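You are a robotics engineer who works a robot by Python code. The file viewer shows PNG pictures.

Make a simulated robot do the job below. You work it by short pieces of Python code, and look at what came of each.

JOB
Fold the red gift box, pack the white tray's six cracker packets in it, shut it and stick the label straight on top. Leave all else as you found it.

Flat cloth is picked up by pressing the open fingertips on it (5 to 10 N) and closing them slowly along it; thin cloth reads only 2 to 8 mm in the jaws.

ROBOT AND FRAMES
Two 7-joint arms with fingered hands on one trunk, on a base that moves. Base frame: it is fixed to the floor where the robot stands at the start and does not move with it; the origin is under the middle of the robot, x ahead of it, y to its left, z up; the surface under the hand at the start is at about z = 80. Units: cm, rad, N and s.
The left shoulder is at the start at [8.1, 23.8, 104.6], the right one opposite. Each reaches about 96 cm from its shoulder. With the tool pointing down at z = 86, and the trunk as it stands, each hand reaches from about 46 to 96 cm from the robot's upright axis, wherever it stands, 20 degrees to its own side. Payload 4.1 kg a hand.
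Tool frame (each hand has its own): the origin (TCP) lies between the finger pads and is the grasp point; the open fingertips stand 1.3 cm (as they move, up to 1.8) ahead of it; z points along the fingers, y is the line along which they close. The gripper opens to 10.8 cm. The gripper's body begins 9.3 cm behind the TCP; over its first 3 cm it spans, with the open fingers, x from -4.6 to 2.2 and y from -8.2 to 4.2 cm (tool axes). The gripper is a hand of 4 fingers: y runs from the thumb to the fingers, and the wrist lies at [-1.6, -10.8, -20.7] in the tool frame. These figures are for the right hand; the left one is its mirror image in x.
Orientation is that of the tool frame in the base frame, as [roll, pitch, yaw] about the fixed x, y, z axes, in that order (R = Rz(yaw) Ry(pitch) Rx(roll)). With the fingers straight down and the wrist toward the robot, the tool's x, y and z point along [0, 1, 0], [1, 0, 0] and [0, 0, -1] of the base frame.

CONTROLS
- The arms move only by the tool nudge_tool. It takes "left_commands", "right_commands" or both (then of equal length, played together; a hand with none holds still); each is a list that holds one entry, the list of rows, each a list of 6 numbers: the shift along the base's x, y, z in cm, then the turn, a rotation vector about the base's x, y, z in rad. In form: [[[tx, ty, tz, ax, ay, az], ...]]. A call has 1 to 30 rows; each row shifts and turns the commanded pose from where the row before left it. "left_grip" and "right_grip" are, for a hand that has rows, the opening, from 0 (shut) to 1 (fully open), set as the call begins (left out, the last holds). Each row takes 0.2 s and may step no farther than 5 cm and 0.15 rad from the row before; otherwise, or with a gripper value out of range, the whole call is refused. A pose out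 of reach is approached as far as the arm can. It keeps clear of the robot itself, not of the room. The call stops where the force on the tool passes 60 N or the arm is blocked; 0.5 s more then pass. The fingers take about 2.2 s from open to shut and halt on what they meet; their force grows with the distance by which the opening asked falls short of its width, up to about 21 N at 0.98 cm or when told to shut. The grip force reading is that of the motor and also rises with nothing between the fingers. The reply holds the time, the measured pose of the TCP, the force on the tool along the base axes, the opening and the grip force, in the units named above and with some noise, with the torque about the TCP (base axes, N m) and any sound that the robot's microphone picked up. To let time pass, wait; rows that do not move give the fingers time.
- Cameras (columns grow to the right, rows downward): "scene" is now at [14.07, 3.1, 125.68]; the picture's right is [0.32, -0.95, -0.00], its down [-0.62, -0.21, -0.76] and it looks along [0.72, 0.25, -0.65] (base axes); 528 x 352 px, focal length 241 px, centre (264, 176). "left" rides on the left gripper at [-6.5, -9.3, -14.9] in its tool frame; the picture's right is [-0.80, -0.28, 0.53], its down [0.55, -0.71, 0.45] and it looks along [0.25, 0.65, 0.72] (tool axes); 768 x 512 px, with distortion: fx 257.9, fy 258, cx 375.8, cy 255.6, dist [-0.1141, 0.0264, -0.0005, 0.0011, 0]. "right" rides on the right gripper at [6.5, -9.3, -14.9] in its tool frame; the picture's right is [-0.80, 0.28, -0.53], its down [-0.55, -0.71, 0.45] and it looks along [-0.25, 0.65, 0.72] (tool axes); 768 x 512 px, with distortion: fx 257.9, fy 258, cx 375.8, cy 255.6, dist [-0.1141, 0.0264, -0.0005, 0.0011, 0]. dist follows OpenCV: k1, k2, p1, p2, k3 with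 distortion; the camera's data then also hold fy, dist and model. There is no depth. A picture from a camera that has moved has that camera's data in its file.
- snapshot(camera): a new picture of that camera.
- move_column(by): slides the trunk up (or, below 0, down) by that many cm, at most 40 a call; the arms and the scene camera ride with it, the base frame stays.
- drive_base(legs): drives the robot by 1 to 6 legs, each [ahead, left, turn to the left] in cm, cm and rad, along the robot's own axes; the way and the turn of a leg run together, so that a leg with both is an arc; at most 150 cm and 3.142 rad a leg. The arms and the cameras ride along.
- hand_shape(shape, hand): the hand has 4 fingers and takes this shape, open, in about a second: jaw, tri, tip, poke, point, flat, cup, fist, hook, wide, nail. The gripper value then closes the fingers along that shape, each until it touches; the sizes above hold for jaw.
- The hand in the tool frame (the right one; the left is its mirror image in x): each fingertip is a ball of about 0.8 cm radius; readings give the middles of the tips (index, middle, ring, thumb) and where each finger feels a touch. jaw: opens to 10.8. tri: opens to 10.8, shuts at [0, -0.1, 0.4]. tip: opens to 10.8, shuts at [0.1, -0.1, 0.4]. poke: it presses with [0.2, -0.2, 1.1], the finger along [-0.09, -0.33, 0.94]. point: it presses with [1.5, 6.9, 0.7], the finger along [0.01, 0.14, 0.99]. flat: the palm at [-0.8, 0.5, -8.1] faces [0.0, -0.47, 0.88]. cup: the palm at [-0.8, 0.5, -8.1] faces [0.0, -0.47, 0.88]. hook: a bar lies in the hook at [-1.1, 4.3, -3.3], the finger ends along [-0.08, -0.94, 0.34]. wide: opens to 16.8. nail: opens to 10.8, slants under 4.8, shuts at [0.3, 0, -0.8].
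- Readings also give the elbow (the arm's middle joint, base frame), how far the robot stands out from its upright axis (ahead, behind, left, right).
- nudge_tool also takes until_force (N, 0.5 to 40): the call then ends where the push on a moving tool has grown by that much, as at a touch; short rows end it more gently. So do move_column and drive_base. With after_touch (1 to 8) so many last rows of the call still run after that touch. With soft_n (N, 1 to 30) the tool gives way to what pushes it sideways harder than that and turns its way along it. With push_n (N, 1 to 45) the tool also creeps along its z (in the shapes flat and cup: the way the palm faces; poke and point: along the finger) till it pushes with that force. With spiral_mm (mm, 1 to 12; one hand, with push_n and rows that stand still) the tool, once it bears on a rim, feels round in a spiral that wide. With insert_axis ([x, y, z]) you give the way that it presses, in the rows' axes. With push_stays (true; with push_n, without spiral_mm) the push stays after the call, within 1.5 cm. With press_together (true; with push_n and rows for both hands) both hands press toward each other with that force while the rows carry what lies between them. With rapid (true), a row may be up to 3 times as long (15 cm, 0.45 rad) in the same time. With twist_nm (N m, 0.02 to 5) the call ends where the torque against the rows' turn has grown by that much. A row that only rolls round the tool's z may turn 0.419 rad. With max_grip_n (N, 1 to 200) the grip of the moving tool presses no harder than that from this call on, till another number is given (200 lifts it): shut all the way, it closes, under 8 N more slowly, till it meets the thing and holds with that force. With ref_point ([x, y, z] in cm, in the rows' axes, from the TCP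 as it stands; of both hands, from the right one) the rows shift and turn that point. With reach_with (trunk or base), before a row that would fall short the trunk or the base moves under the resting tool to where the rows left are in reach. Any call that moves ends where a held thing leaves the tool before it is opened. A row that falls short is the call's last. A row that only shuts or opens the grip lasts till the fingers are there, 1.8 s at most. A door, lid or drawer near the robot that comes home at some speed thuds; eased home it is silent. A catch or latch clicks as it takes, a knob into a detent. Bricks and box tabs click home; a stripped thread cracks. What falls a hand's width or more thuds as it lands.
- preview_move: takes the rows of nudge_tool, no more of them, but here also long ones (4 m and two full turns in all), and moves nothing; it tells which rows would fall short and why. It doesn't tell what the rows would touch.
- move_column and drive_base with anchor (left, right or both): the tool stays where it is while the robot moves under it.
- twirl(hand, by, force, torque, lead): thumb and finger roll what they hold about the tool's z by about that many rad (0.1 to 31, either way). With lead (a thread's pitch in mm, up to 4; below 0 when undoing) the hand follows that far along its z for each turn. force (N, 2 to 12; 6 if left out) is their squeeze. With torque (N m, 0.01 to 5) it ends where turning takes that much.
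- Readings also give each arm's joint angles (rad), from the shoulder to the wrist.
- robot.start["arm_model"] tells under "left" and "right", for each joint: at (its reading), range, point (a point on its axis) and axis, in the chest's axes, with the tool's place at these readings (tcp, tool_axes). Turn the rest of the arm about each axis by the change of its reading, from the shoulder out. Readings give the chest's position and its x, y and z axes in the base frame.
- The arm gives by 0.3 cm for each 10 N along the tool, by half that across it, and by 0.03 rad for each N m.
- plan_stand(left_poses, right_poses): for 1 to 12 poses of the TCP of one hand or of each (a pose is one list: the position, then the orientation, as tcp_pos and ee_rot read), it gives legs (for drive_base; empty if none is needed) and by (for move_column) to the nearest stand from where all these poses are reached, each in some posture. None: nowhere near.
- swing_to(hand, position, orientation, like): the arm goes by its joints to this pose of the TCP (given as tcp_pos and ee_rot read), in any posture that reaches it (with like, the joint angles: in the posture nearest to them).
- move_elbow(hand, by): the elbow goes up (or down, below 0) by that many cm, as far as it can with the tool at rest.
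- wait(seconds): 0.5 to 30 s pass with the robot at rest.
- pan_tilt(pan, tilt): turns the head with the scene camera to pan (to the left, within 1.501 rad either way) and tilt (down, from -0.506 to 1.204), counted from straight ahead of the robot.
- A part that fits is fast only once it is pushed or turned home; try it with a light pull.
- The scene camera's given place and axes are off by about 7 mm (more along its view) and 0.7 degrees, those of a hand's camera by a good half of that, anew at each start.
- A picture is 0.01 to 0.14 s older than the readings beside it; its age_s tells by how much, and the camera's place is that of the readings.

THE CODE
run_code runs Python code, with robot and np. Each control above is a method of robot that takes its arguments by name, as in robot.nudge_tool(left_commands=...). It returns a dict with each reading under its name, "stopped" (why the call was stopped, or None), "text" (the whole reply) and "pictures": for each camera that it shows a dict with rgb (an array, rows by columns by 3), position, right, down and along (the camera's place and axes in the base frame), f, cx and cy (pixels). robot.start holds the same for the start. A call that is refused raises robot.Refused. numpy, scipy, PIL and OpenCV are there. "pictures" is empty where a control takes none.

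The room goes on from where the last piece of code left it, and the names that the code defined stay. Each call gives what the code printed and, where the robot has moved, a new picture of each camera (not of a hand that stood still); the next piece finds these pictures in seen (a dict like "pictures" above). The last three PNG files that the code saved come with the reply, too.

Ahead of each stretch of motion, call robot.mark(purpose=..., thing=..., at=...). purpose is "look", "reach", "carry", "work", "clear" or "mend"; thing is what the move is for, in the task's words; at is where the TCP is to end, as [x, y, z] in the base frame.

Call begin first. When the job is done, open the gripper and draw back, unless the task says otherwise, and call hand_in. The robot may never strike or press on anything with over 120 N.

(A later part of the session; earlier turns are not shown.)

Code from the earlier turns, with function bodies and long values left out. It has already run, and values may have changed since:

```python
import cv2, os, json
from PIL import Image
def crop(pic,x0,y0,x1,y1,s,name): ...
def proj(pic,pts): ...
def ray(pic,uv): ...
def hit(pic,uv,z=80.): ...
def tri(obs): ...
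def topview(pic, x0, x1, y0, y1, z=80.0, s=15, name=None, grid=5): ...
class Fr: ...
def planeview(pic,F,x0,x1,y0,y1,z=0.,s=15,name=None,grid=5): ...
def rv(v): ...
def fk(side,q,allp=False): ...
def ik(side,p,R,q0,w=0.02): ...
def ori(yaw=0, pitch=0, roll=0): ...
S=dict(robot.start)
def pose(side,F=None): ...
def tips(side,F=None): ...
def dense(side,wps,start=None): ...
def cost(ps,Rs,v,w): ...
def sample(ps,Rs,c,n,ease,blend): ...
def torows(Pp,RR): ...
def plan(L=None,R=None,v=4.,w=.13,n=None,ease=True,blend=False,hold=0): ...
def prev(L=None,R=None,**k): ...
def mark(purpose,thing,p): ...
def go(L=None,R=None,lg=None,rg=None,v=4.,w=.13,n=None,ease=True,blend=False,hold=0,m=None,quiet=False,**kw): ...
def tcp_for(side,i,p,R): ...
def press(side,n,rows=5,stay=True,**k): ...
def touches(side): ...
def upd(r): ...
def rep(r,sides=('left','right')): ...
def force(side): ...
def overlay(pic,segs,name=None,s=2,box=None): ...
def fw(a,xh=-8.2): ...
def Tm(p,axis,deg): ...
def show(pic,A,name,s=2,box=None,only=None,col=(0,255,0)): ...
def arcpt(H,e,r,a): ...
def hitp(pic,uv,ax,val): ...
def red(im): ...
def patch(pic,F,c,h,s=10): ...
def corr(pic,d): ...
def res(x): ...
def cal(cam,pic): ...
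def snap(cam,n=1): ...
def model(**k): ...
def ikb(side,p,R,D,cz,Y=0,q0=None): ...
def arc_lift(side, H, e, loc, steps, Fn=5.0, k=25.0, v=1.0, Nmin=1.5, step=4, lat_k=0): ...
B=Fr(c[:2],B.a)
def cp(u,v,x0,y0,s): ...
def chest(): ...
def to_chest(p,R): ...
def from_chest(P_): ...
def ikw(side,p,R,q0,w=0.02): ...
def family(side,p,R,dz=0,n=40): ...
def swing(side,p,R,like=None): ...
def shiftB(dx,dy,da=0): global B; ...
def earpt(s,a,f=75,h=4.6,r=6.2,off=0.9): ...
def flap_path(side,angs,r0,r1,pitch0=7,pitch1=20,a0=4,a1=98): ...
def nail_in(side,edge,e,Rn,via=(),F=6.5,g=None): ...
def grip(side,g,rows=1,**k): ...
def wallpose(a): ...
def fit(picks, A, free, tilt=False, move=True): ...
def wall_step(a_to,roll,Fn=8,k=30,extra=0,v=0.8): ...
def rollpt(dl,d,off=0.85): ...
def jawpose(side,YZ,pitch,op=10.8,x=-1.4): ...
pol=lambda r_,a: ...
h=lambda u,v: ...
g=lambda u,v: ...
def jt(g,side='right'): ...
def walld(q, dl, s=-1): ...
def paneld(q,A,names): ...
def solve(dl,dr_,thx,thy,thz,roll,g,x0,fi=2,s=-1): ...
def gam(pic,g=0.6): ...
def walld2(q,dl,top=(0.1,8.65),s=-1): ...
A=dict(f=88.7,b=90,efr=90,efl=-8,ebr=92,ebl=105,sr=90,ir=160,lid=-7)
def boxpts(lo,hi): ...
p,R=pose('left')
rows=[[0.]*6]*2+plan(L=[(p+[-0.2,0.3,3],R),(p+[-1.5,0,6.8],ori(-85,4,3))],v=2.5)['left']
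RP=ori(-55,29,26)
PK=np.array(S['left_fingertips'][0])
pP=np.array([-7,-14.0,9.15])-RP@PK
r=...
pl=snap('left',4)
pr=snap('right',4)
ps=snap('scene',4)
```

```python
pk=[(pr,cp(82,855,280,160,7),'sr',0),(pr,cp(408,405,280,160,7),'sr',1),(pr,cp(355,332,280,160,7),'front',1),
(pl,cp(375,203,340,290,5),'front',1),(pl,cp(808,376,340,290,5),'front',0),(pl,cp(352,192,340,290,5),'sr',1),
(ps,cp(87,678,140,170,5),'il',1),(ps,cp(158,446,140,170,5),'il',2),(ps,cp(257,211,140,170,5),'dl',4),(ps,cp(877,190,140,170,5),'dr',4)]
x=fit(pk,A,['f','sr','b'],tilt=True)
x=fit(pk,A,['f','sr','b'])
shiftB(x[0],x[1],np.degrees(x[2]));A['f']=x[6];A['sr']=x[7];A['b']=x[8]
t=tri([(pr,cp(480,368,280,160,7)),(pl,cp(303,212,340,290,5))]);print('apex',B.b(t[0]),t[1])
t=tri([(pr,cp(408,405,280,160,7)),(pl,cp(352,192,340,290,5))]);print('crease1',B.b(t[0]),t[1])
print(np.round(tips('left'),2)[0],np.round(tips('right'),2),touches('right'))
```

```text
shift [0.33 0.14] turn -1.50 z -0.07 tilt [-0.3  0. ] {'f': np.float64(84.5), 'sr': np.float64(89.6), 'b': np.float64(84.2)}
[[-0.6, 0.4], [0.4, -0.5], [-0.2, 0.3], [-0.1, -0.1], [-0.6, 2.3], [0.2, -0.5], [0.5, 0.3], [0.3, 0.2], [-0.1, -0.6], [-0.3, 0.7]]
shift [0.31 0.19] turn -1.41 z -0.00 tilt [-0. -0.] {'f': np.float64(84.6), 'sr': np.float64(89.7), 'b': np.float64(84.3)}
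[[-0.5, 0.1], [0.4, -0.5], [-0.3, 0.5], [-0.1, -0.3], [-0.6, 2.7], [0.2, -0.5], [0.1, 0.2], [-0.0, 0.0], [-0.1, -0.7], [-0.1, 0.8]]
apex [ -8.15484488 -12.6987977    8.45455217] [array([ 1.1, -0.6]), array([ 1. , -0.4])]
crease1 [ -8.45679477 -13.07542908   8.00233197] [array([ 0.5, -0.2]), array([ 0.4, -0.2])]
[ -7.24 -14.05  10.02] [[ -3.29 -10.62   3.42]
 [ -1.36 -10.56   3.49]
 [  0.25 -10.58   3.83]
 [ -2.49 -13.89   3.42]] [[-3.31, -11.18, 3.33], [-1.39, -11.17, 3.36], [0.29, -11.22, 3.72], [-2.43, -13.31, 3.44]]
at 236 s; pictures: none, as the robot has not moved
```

```python
p,R=pose('left');t0=tips('left')[0]
a=np.array([-6.9,-13.45,9.5]);b=np.array([-6.8,-13.05,9.0]);c=np.array([-6.8,-12.65,8.6])
r=go(L=[(p+a-t0,None),(p+b-t0,None),(p+c-t0,None)],v=0.2,ease=False,until_force=25,m=('work','red gift box','left'))
rep(r,('right',))
pl=snap('left',4);pr=snap('right',4)
crop(gam(pr),280,160,420,300,7,'a.png');crop(gam(pl),340,290,520,420,5,'b.png')
```

```text
t 238.4 stopped: None
left p [ -6.79 -12.5    9.11] F [-1.6 -1.7  3.3] T [-0.03 -0.04 -0.01] open 0.0 ff 0.1 q [-0.01  0.08 -0.92  1.87 -0.29 -0.63 -0.15]
   tips [[-6.53, -13.02, 8.81], [-9.18, -10.83, 13.29], [-8.63, -9.53, 14.61], [-9.97, -11.88, 12.15]] touch [[-6.52, -12.48, 8.4], None, None, None]
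t 238.4 stopped: None
right p [ -2.33 -13.13   3.42] F [2.5 1.4 0.8] T [-0.06 -0.02 -0.03] open 2.5 ff 20.4 q [ 0.92  0.86 -1.43  1.76  1.68 -0.57 -0.84]
   tips [[-3.26, -10.64, 3.22], [-1.47, -10.69, 3.39], [0.33, -10.76, 3.77], [-2.49, -13.64, 3.37]] touch [[-3.31, -11.27, 3.26], [-1.41, -11.3, 3.26], [0.32, -11.4, 3.57], [-2.56, -13.1, 3.26]]
at 238 s; pictures: scene, left, a.png, b.png
```

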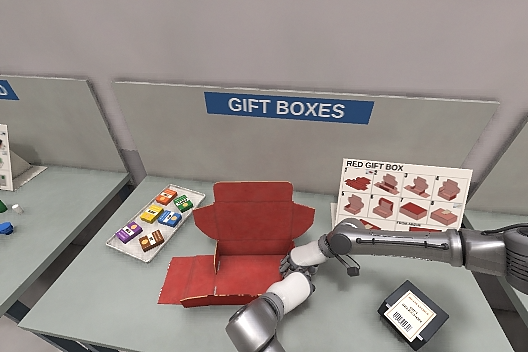

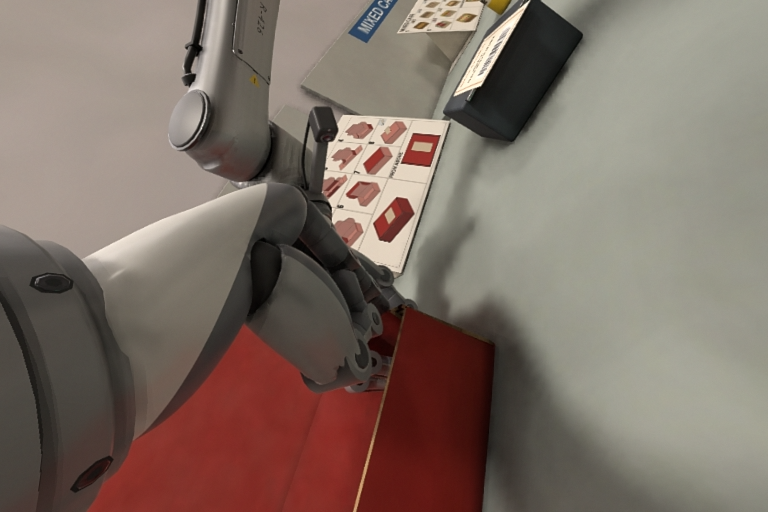

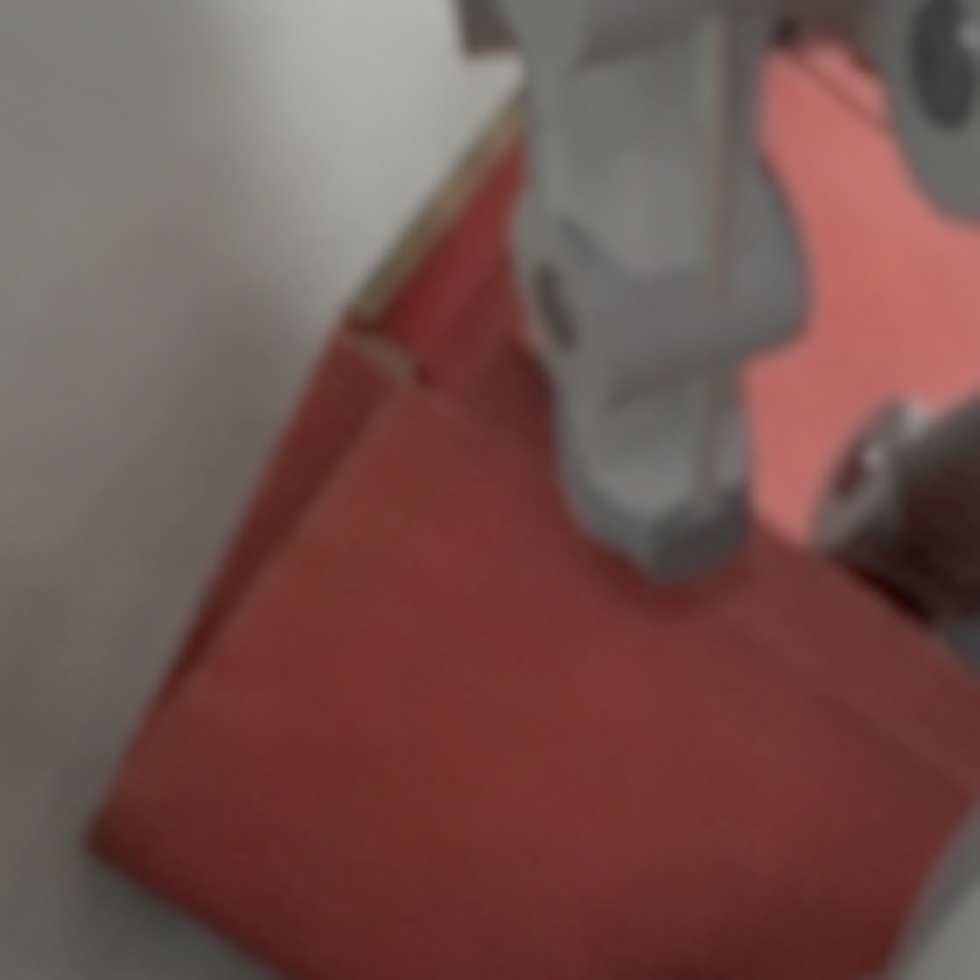

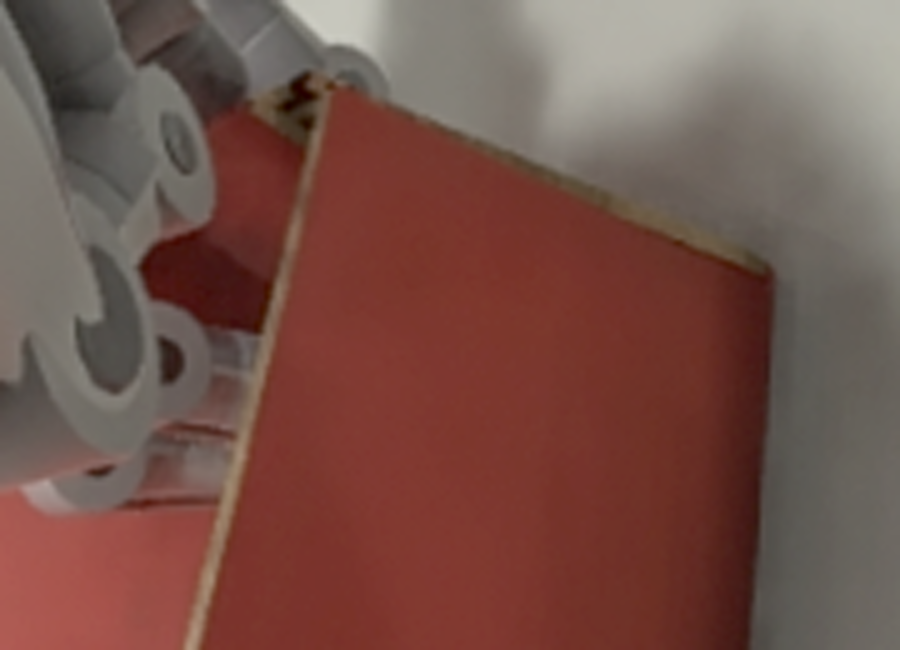

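```python
p,R=pose('left')
r=go(L=[(p+[0,0.45,-0.5],None),(p+[0,0.6,-1.6],None)],v=0.18,ease=False,until_force=28,m=('work','red gift box','left'))
rep(r,('right',))
pl=snap('left',4);pr=snap('right',4)
crop(gam(pr),280,160,420,300,7,'a.png');crop(gam(pl),340,270,520,400,5,'b.png')
```

```text
t 240.9 stopped: None
left p [ -6.86 -12.02   7.61] F [-0.4 -6.1  3.3] T [-0.03  0.04 -0.01] open 0.0 ff 0.0 q [-0.03  0.09 -0.91  1.84 -0.29 -0.58 -0.14]
   tips [[-6.95, -12.2, 7.2], [-9.25, -10.35, 11.79], [-8.7, -9.04, 13.1], [-10.05, -11.27, 10.65]] touch [[-6.85, -11.61, 7.17], None, None, None]
t 240.9 stopped: None
right p [ -2.24 -12.89   3.51] F [-0.2  6.4 -0.9] T [-0.06 -0.08 -0.21] open 2.27 ff 20.9 q [ 0.92  0.86 -1.43  1.77  1.68 -0.56 -0.83]
   tips [[-3.2, -10.35, 3.38], [-1.4, -10.53, 3.53], [0.39, -10.92, 3.8], [-2.61, -12.95, 3.55]] touch [[-3.31, -10.77, 3.33], [-1.53, -11.12, 3.37], None, [-2.33, -12.43, 3.52]]
at 241 s; pictures: scene, left, a.png, b.png
```

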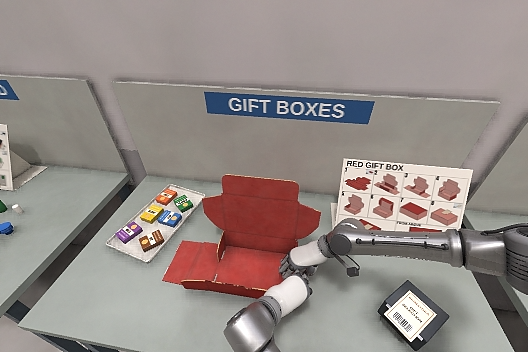

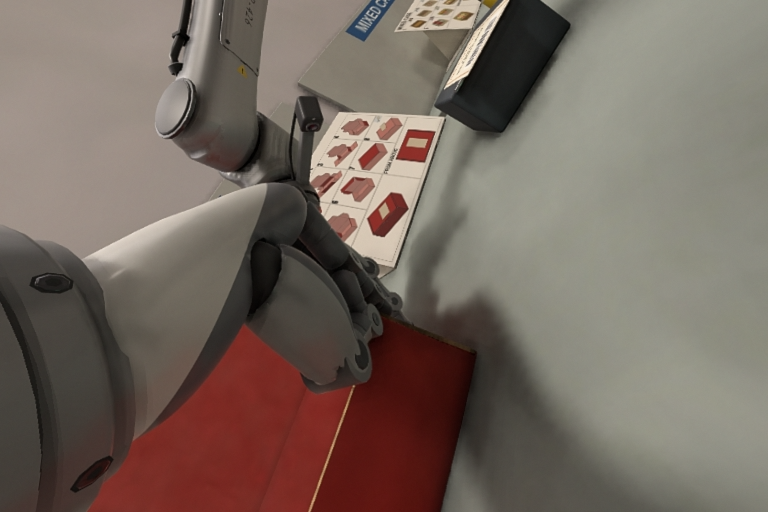

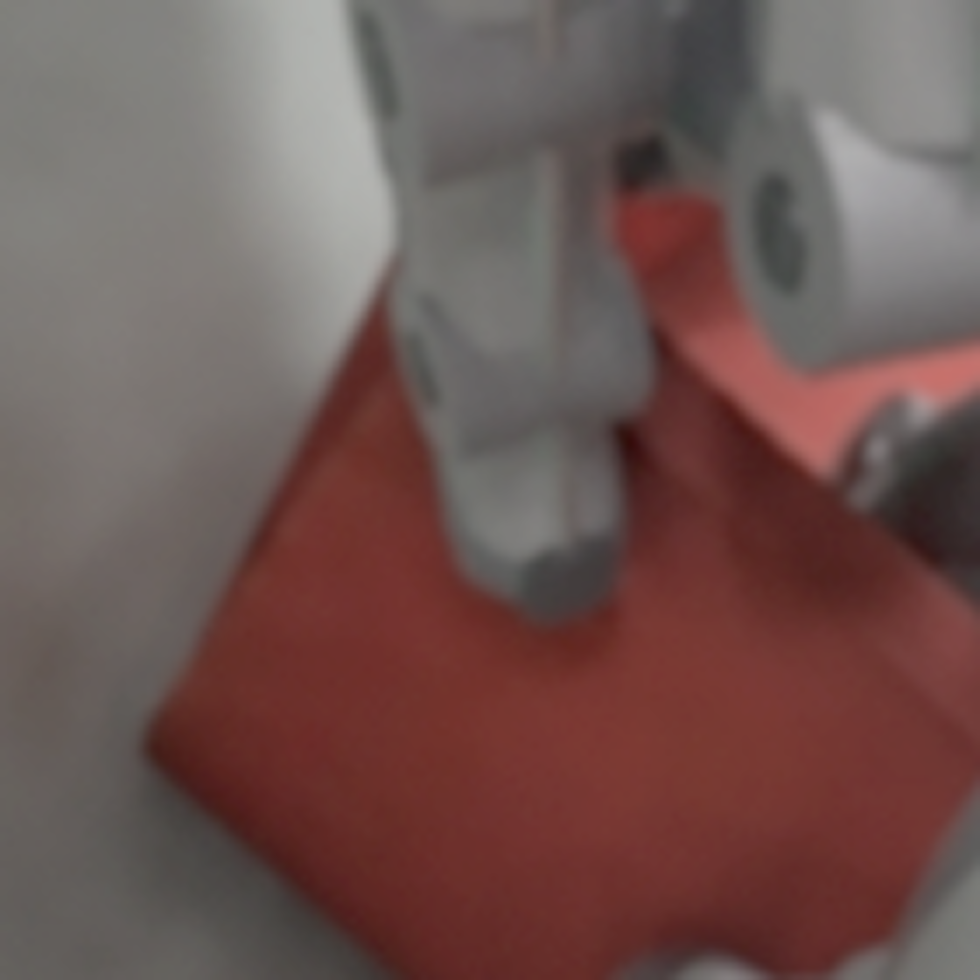

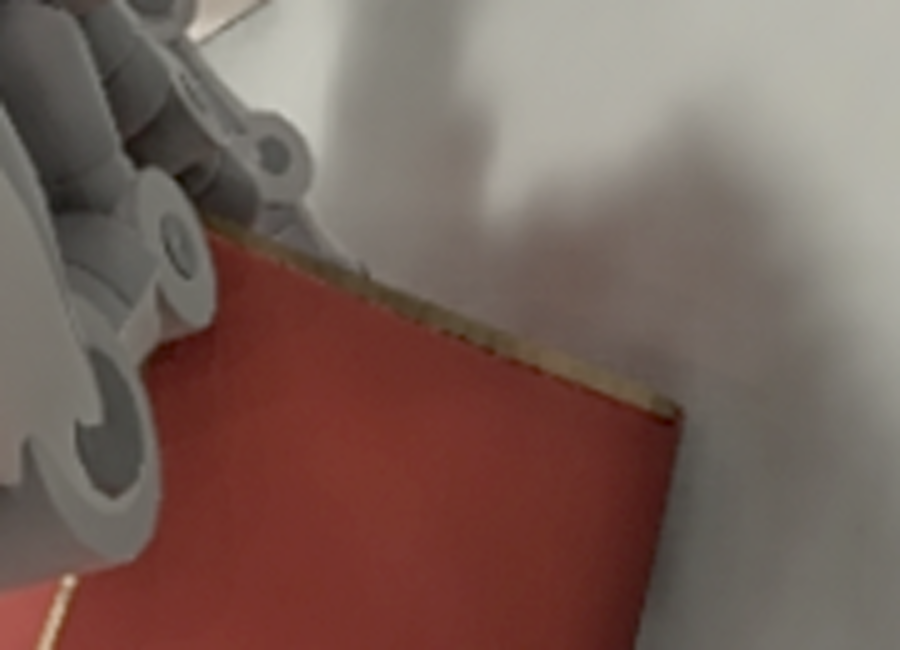

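```python
p,R=pose('left')
r=go(L=[(p+[0,-1.1,0.3],None),(p+[-0.8,-1.3,3.2],None),(p+[-3.5,3,5.5],None),(np.array([-12,-3,13.]),ori(-55,27,15))],v=2.5,blend=True,m=('mend','red gift box','left'))
rep(r,('right',))
pl=snap('left',4);pr=snap('right',4);ps=snap('scene',4)
crop(gam(pr),270,150,560,400,3,'a.png');crop(gam(pl),220,50,520,400,3,'b.png');crop(ps,140,165,330,325,5,'c.png')
```

```text
t 243.2 stopped: None
left p [-12.09  -2.99  12.8 ] F [ 0.5  0.  -0.2] T [0. 0. 0.] open 0.0 ff 0.1 q [-0.07  0.36 -0.88  2.25 -0.02 -0.79 -0.08]
   tips [[-12.18, -3.16, 12.43], [-13.71, -0.93, 17.17], [-12.94, 0.48, 18.24], [-14.62, -2.04, 16.29]] touch None
t 243.2 stopped: None
right p [ -2.4  -13.19   3.53] F [-1.1 -0.9  0.4] T [-0.03 -0.01  0.02] open 2.13 ff 21.0 q [ 0.92  0.87 -1.43  1.77  1.69 -0.57 -0.85]
   tips [[-3.32, -11.06, 3.5], [-1.59, -10.98, 3.53], [0.37, -11.14, 3.74], [-2.56, -13.56, 3.47]] touch [[-3.48, -11.52, 3.3], [-1.53, -11.71, 3.37], [0.31, -11.72, 3.66], [-2.58, -13.03, 3.41]]
at 243 s; pictures: scene, left, a.png, b.png, c.png
```

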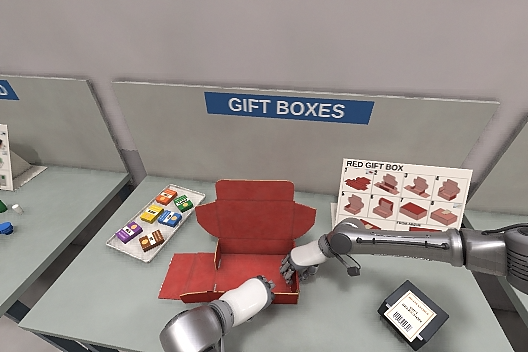

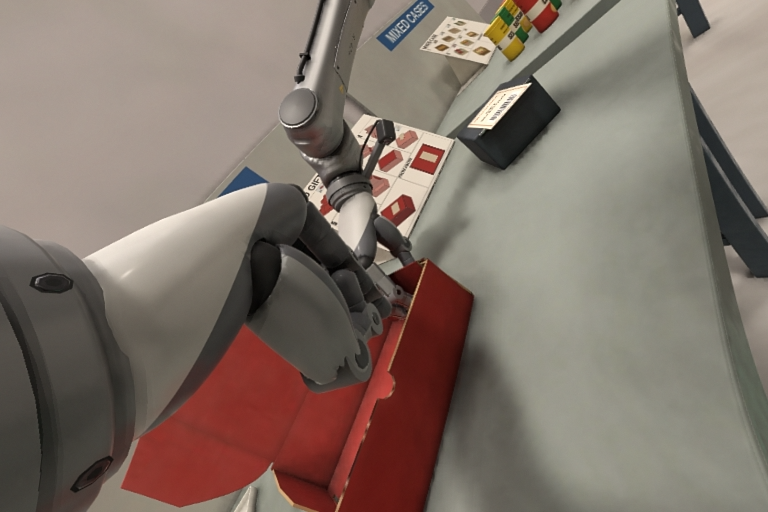

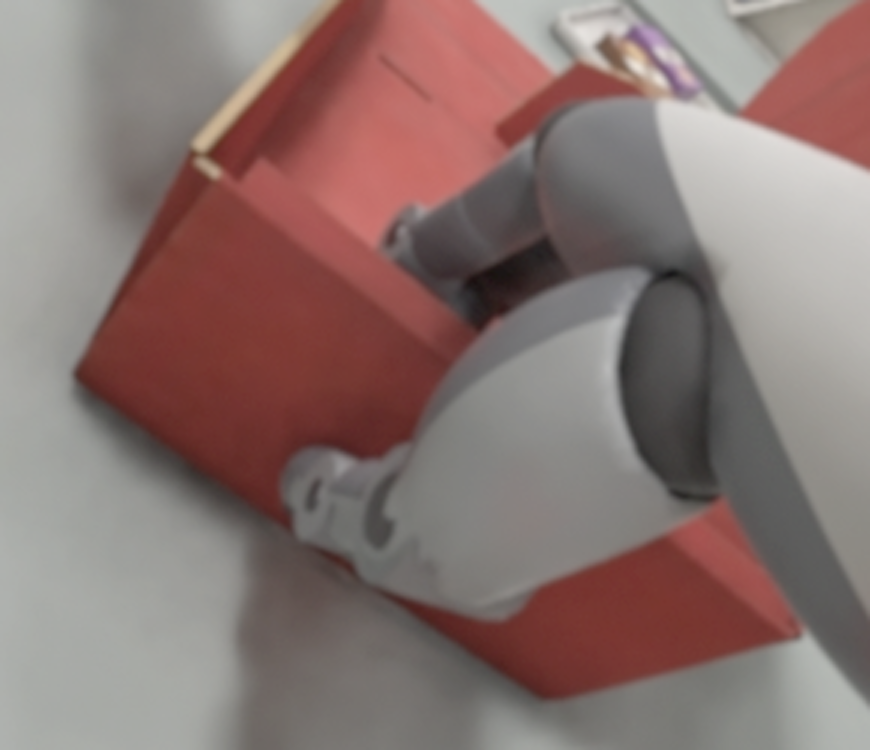

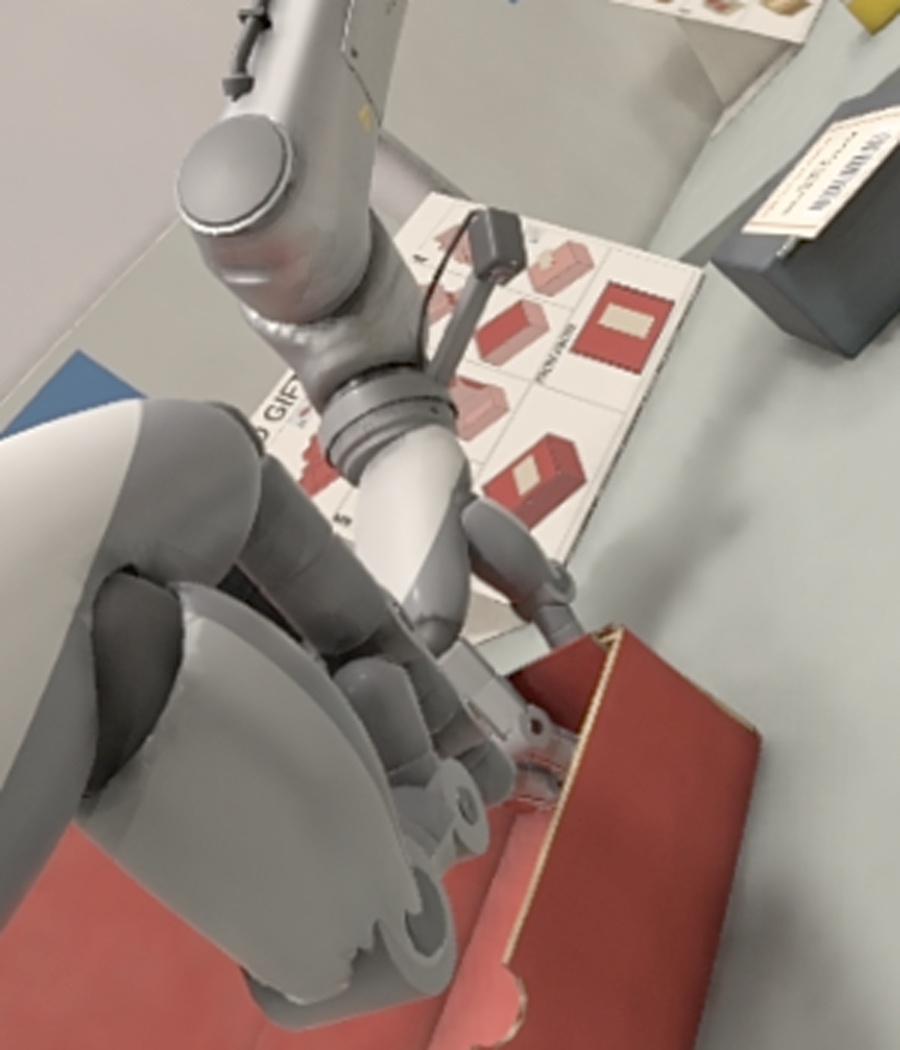

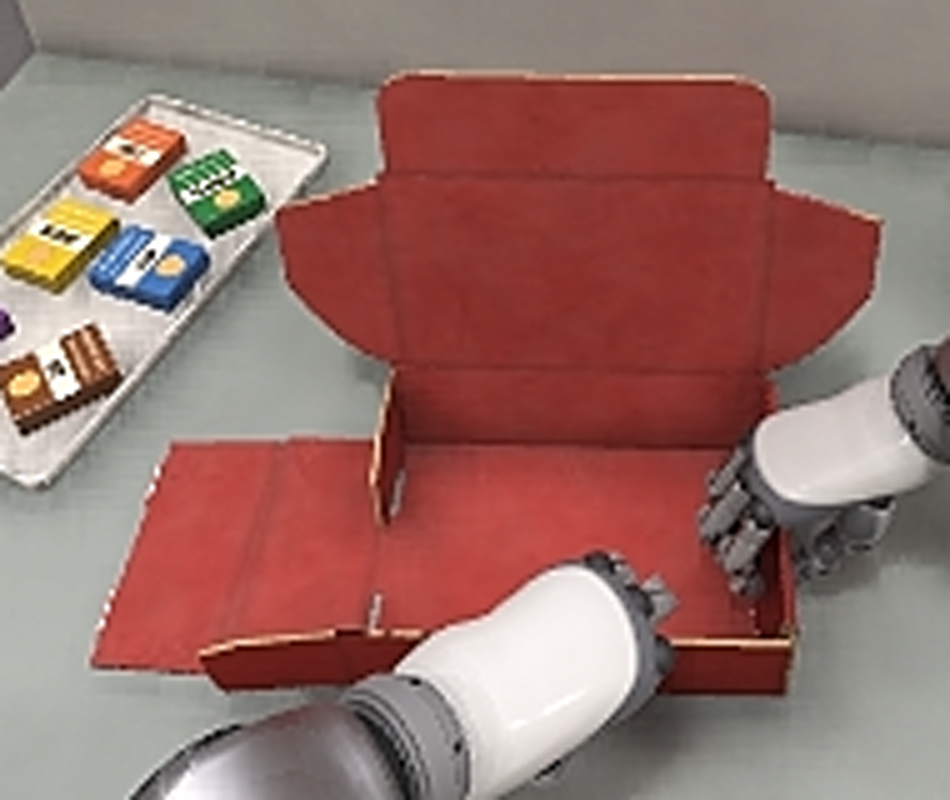

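```python
pk=[(pr,cp(76,375,270,150,3),'sr',0),(pr,cp(219,177,270,150,3),'sr',1),(pr,cp(197,149,270,150,3),'front',1),(pr,cp(800,633,270,150,3),'sr',2),
(pl,cp(619,627,220,50,3),'front',1),(pl,cp(758,733,220,50,3),'front',0),(pl,cp(508,965,220,50,3),'front',2),
(ps,cp(91,665,140,165,5),'il',1),(ps,cp(171,443,140,165,5),'il',2),(ps,cp(277,210,140,165,5),'dl',4),(ps,cp(884,219,140,165,5),'dr',4)]
x=fit(pk,A,['f','sr','b'])
shiftB(x[0],x[1],np.degrees(x[2]));A['f']=x[6];A['sr']=x[7];A['b']=x[8]
print(np.round(tips('right'),2),touches('right'),np.round(pose('right')[0],2),np.round(pose('right')[1],2))
def sideview(pic,xp,y0,y1,z0,z1,s,name,g=0.6,ax=0):
    W=int((y1-y0)*s);H=int((z1-z0)*s);ys=y1-(np.arange(W)+.5)/s;zs=z1-(np.arange(H)+.5)/s
    c=[np.full((H,W),xp),np.repeat(ys[None],H,0),np.repeat(zs[:,None],W,1)]
    pts=np.stack(c if ax==0 else [c[1],c[0],c[2]],-1)
    uv=proj(pic,B.w(pts)).astype(np.float32);im=np.ascontiguousarray(cv2.remap(gam(pic,g),uv[...,0],uv[...,1],cv2.INTER_CUBIC));ov=im.copy()
    for z in np.arange(np.ceil(z0),z1,2):
        r_=int((z1-z)*s);cv2.line(ov,(0,r_),(W,r_),(0,0,255),1)
        for I in (im,ov): cv2.putText(I,'%g'%z,(0,r_-2),0,.5,(0,0,0),1)
    for y in np.arange(np.ceil(y0),y1,2):
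        c_=int((y1-y)*s);cv2.line(ov,(c_,0),(c_,H),(0,0,255),1)
        for I in (im,ov): cv2.putText(I,'%g'%y,(c_+2,12),0,.5,(0,0,0),1)
    Image.fromarray(cv2.addWeighted(im,.7,ov,.3,0)).save(name)
sideview(pl,-3.2,-24,-4,0,20,45,'a.png');sideview(pl,-8.2,-16,-10,6,11,130,'b.png')
```

```text
shift [0.67 0.25] turn -3.43 z 0.00 tilt [-0.  0.] {'f': np.float64(84.5), 'sr': np.float64(89.9), 'b': np.float64(83.2)}
[[0.2, 0.1], [-0.0, 0.9], [-0.5, 1.1], [-3.0, -0.4], [1.9, -0.3], [0.8, 3.6], [-1.1, -0.0], [-0.3, -0.4], [0.1, -0.5], [-1.1, -0.7], [-0.2, 0.3]]
[[ -3.3  -11.53   3.5 ]
 [ -1.58 -11.34   3.53]
 [  0.38 -11.39   3.74]
 [ -2.4  -13.98   3.47]] [[-3.43, -11.99, 3.3], [-1.48, -12.07, 3.37], [0.36, -11.97, 3.66], [-2.44, -13.45, 3.41]] [ -2.26 -13.6    3.53] [[-1.   -0.08 -0.01]
 [-0.09  0.99  0.1 ]
 [-0.    0.1  -1.  ]]
at 243 s; pictures: a.png, b.png
```

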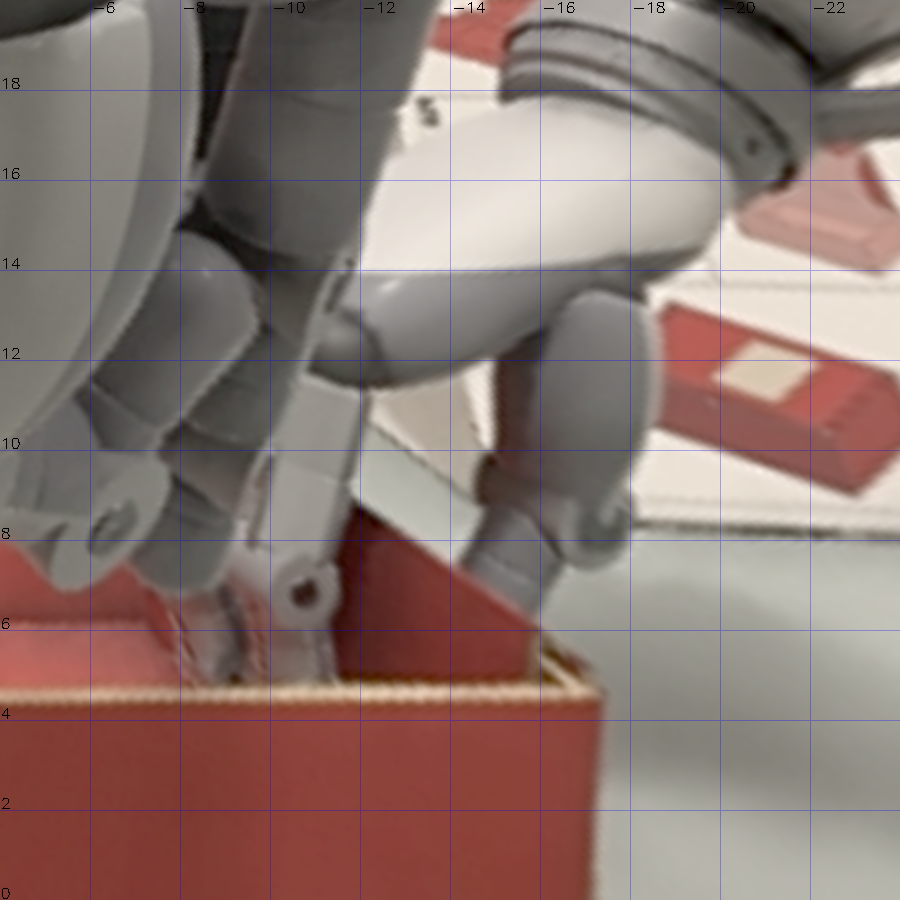

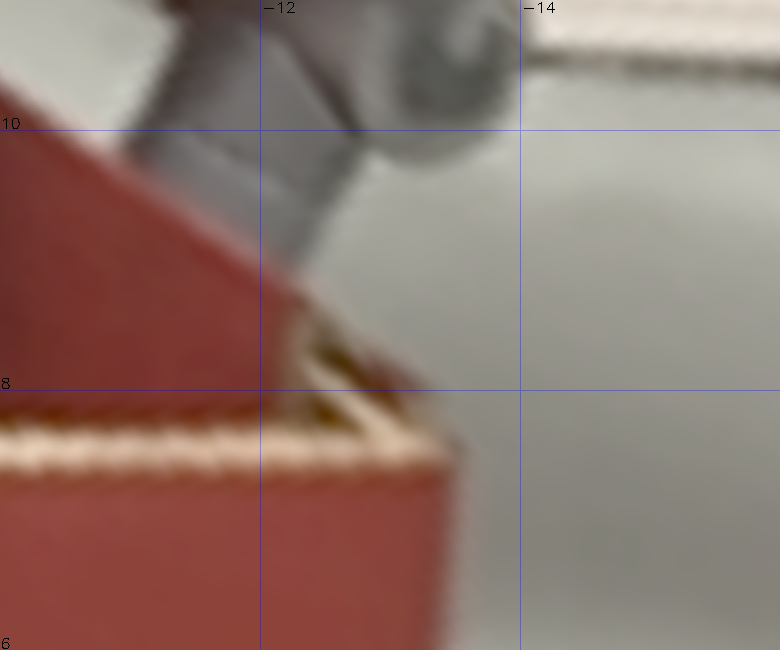

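```python
p,R=pose('right')
r=go(R=[(p+[0,0,-1.6],None)],v=0.16,ease=False,until_force=40,m=('work','red gift box'))
pl=snap('left',4);pr=snap('right',4)
sideview(pl,-8.2,-16,-10,6,11,130,'b.png');crop(gam(pr),270,150,560,400,3,'a.png')
```

```text
t 245.7 stopped: None
right p [ -2.   -13.67   2.6 ] F [ 0.3 -3.9 15.8] T [0.1  0.06 0.01] open 2.05 ff 20.5 q [ 0.9   0.85 -1.42  1.74  1.71 -0.58 -0.89]
   tips [[-3.08, -11.91, 2.63], [-1.26, -11.68, 2.59], [0.54, -11.75, 2.95], [-2.29, -13.82, 2.77]] touch [[-3.05, -12.31, 2.58], [-1.3, -12.3, 2.57], [0.53, -12.27, 2.96], [-2.26, -13.26, 2.62]]
at 246 s; pictures: scene, right, b.png, a.png
```

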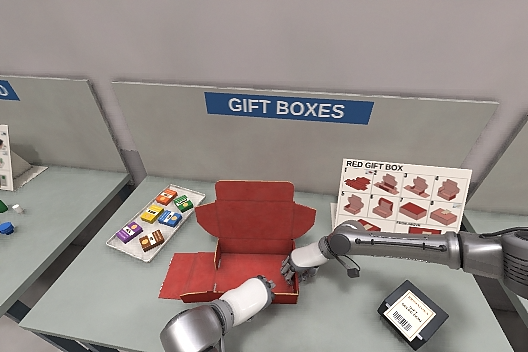

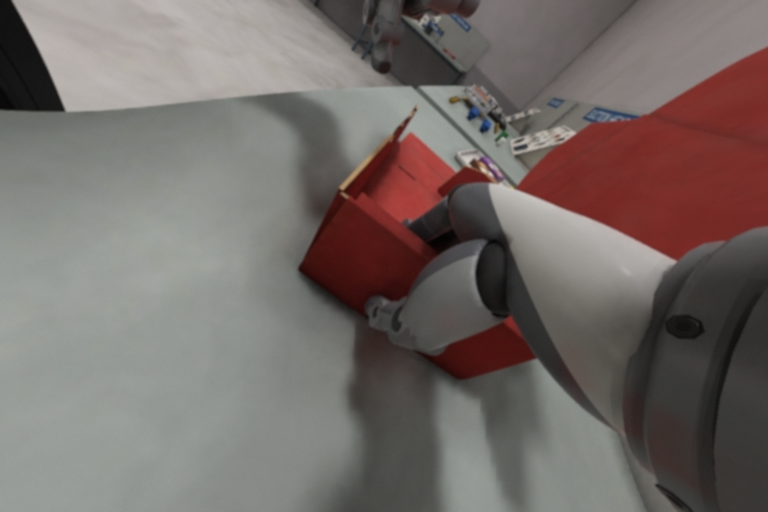

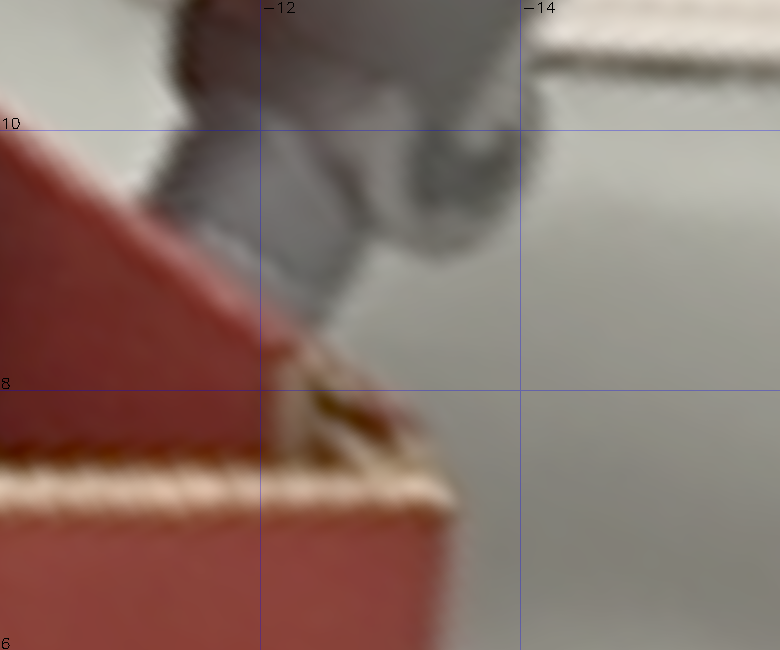

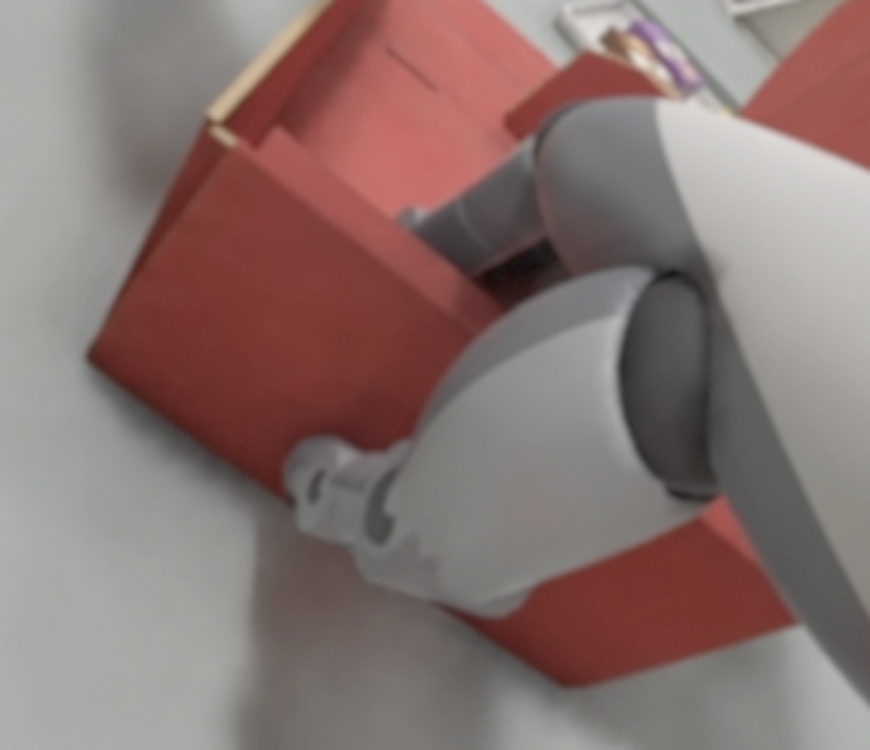

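```python
ps=snap('scene',4)
crop(gam(pl),380,230,500,330,8,'b.png');crop(gam(pr),290,170,410,290,8,'a.png');crop(ps,140,165,330,325,5,'c.png')
for yaw,pt,rl in [(-35,36,8),(-25,36,4),(-45,33,13)]:
    R_=ori(yaw,pt,rl);p_=np.array([-6.8,-12.5,9.2])-R_@PK
    kn=np.array([[3.8,3.4,-5],[3.8,3.4,-9],[-1,3.4,-4],[3.8,0,-4.5],[0,-5,-4],[-6.5,-9.3,-14.9],[1.6,-10.8,-20.7]])@R_.T+p_
    print(yaw,pt,rl,np.round(kn,1).tolist(),'finger dir',np.round(R_@[0.09,-0.33,0.94],2));prev(L=[(p_,R_)])
```

```text
-35 36 8 [[-5.7, -9.5, 15.8], [-7.8, -8.5, 19.0], [-7.8, -13.6, 14.3], [-7.5, -7.8, 13.4], [-12.4, -8.4, 9.6], [-24.7, -8.7, 14.9], [-24.2, 0.1, 19.8]] finger dir [ 0.36  0.02 -0.93]
4 rows: every row is in reach
left fingertips at the last pose, as now bent (base frame): [[71.5, 6.6, 89.0], [68.6, 8.5, 93.2], [68.4, 10.3, 93.9], [68.4, 6.9, 92.5]]
-25 36 4 [[-6.0, -8.9, 15.6], [-8.2, -8.1, 18.8], [-7.5, -13.5, 14.4], [-8.2, -7.7, 13.2], [-13.1, -9.4, 9.6], [-24.9, -11.5, 15.4], [-25.8, -2.4, 19.8]] finger dir [ 0.32  0.02 -0.95]
5 rows: every row is in reach
left fingertips at the last pose, as now bent (base frame): [[71.5, 6.5, 89.0], [68.3, 8.1, 93.1], [67.8, 9.9, 93.8], [68.5, 6.5, 92.6]]
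-45 33 13 [[-5.3, -10.4, 16.1], [-7.4, -9.4, 19.3], [-8.1, -13.9, 14.2], [-6.8, -8.2, 13.9], [-11.7, -7.5, 10.0], [-24.0, -6.4, 15.1], [-22.2, 1.7, 20.9]] finger dir [ 0.38  0.05 -0.92]
4 rows: every row is in reach
left fingertips at the last pose, as now bent (base frame): [[71.6, 6.7, 89.0], [69.0, 8.6, 93.4], [69.1, 10.3, 94.3], [68.6, 7.1, 92.6]]
at 246 s; pictures: scene, b.png, a.png, c.png
```

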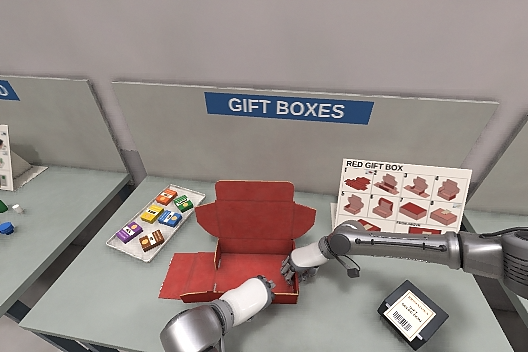

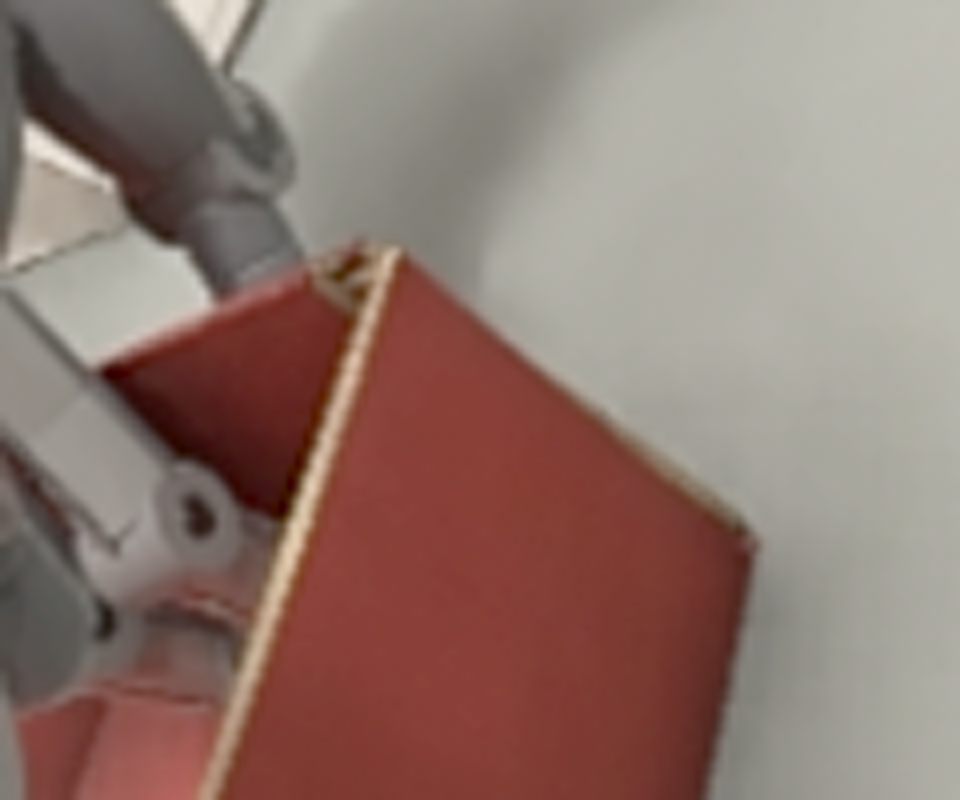

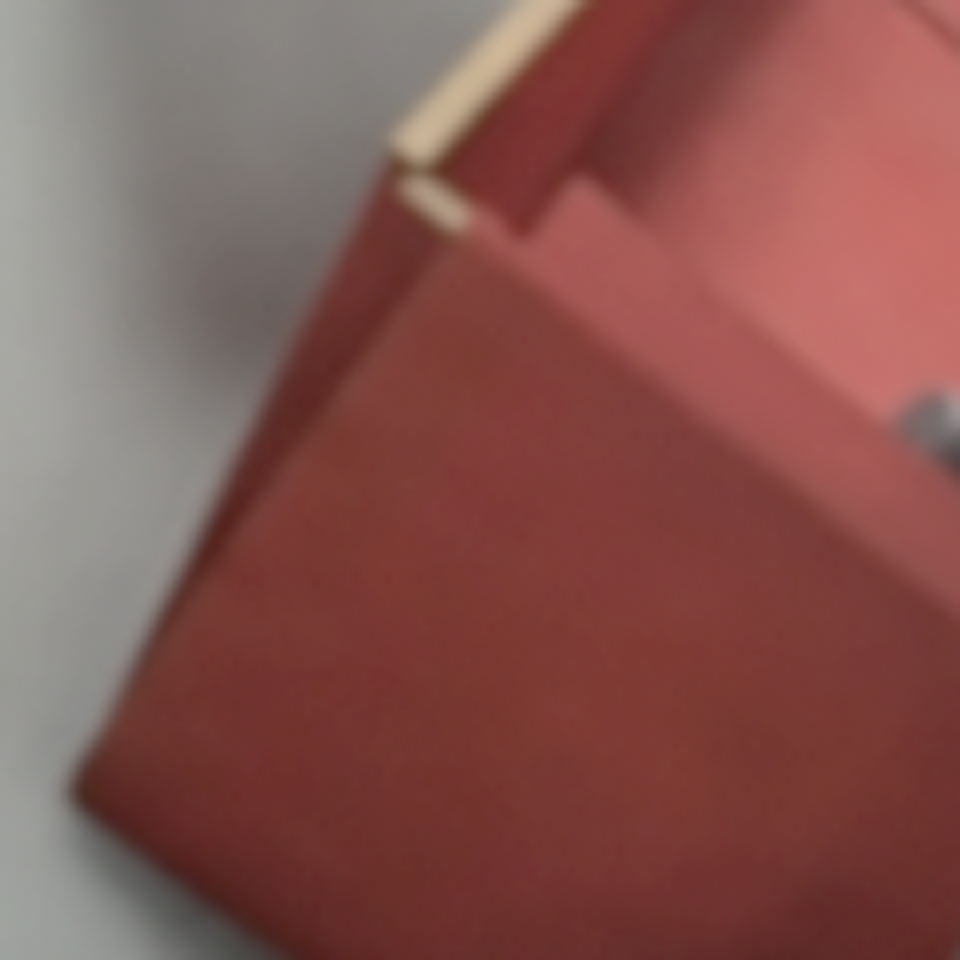

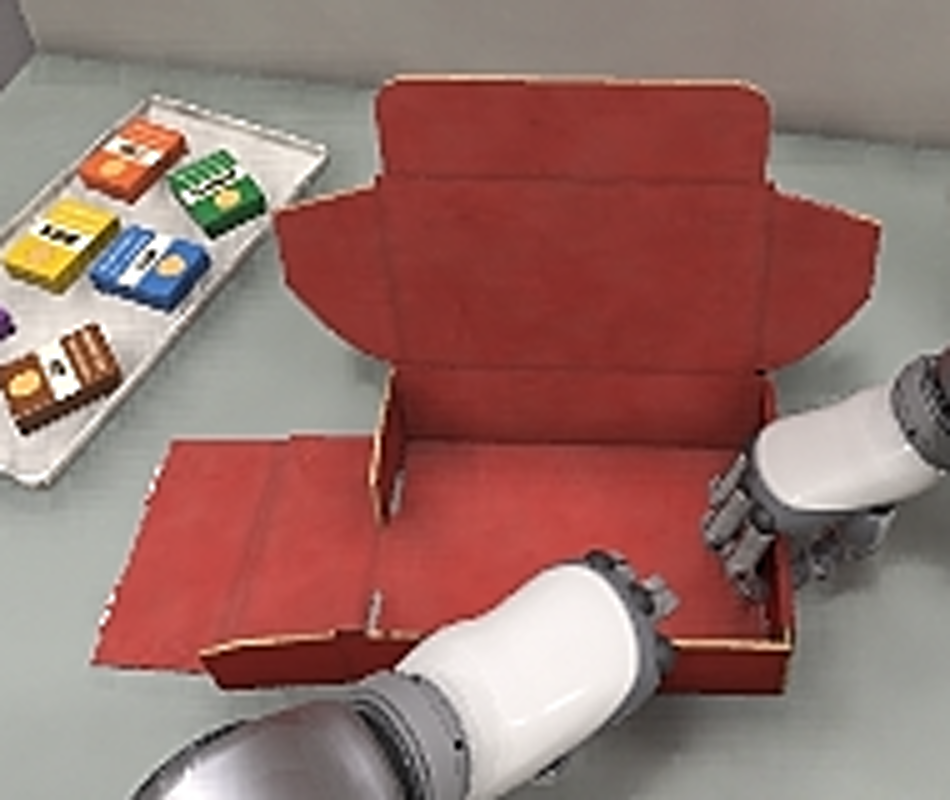

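```python
t=tri([(pr,cp(580,178,290,170,8)),(pl,cp(314,266,380,230,8))]);print('apex',B.b(t[0]),t[1])
RP=ori(-30,34,6);print(np.round(RP@[0.09,-0.33,0.94],2),np.round(RP@(np.array([-0.2,-0.2,1.1])-PK),2))
a=np.array([-7.0,-12.5,9.75])-RP@PK
r=go(L=[(a+[-1.5,2,1.6],RP),(a,RP)],v=2.5,blend=True,until_force=6,m=('reach','red gift box','left'))
pr=snap('right',3);crop(gam(pr),290,170,410,290,8,'a.png')
```

```text
apex [ -8.20486061 -12.36089165   8.33414776] [array([-1. ,  0.2]), array([-0.5,  0.1])]
[ 0.31  0.04 -0.95] [-0.07  0.17 -0.94]
t 250.2 stopped: None
left p [ -7.44 -12.05   9.85] F [-0.3 -0.   0.3] T [ 0.02 -0.   -0.03] open 0.0 ff 0.0 q [-0.15 -0.02 -0.84  1.85 -0.53 -0.57  0.32]
   tips [[-7.44, -12.31, 9.53], [-9.8, -9.97, 13.86], [-9.66, -8.2, 14.61], [-10.2, -11.5, 13.25]] touch None
at 250 s; pictures: scene, left, a.png
```

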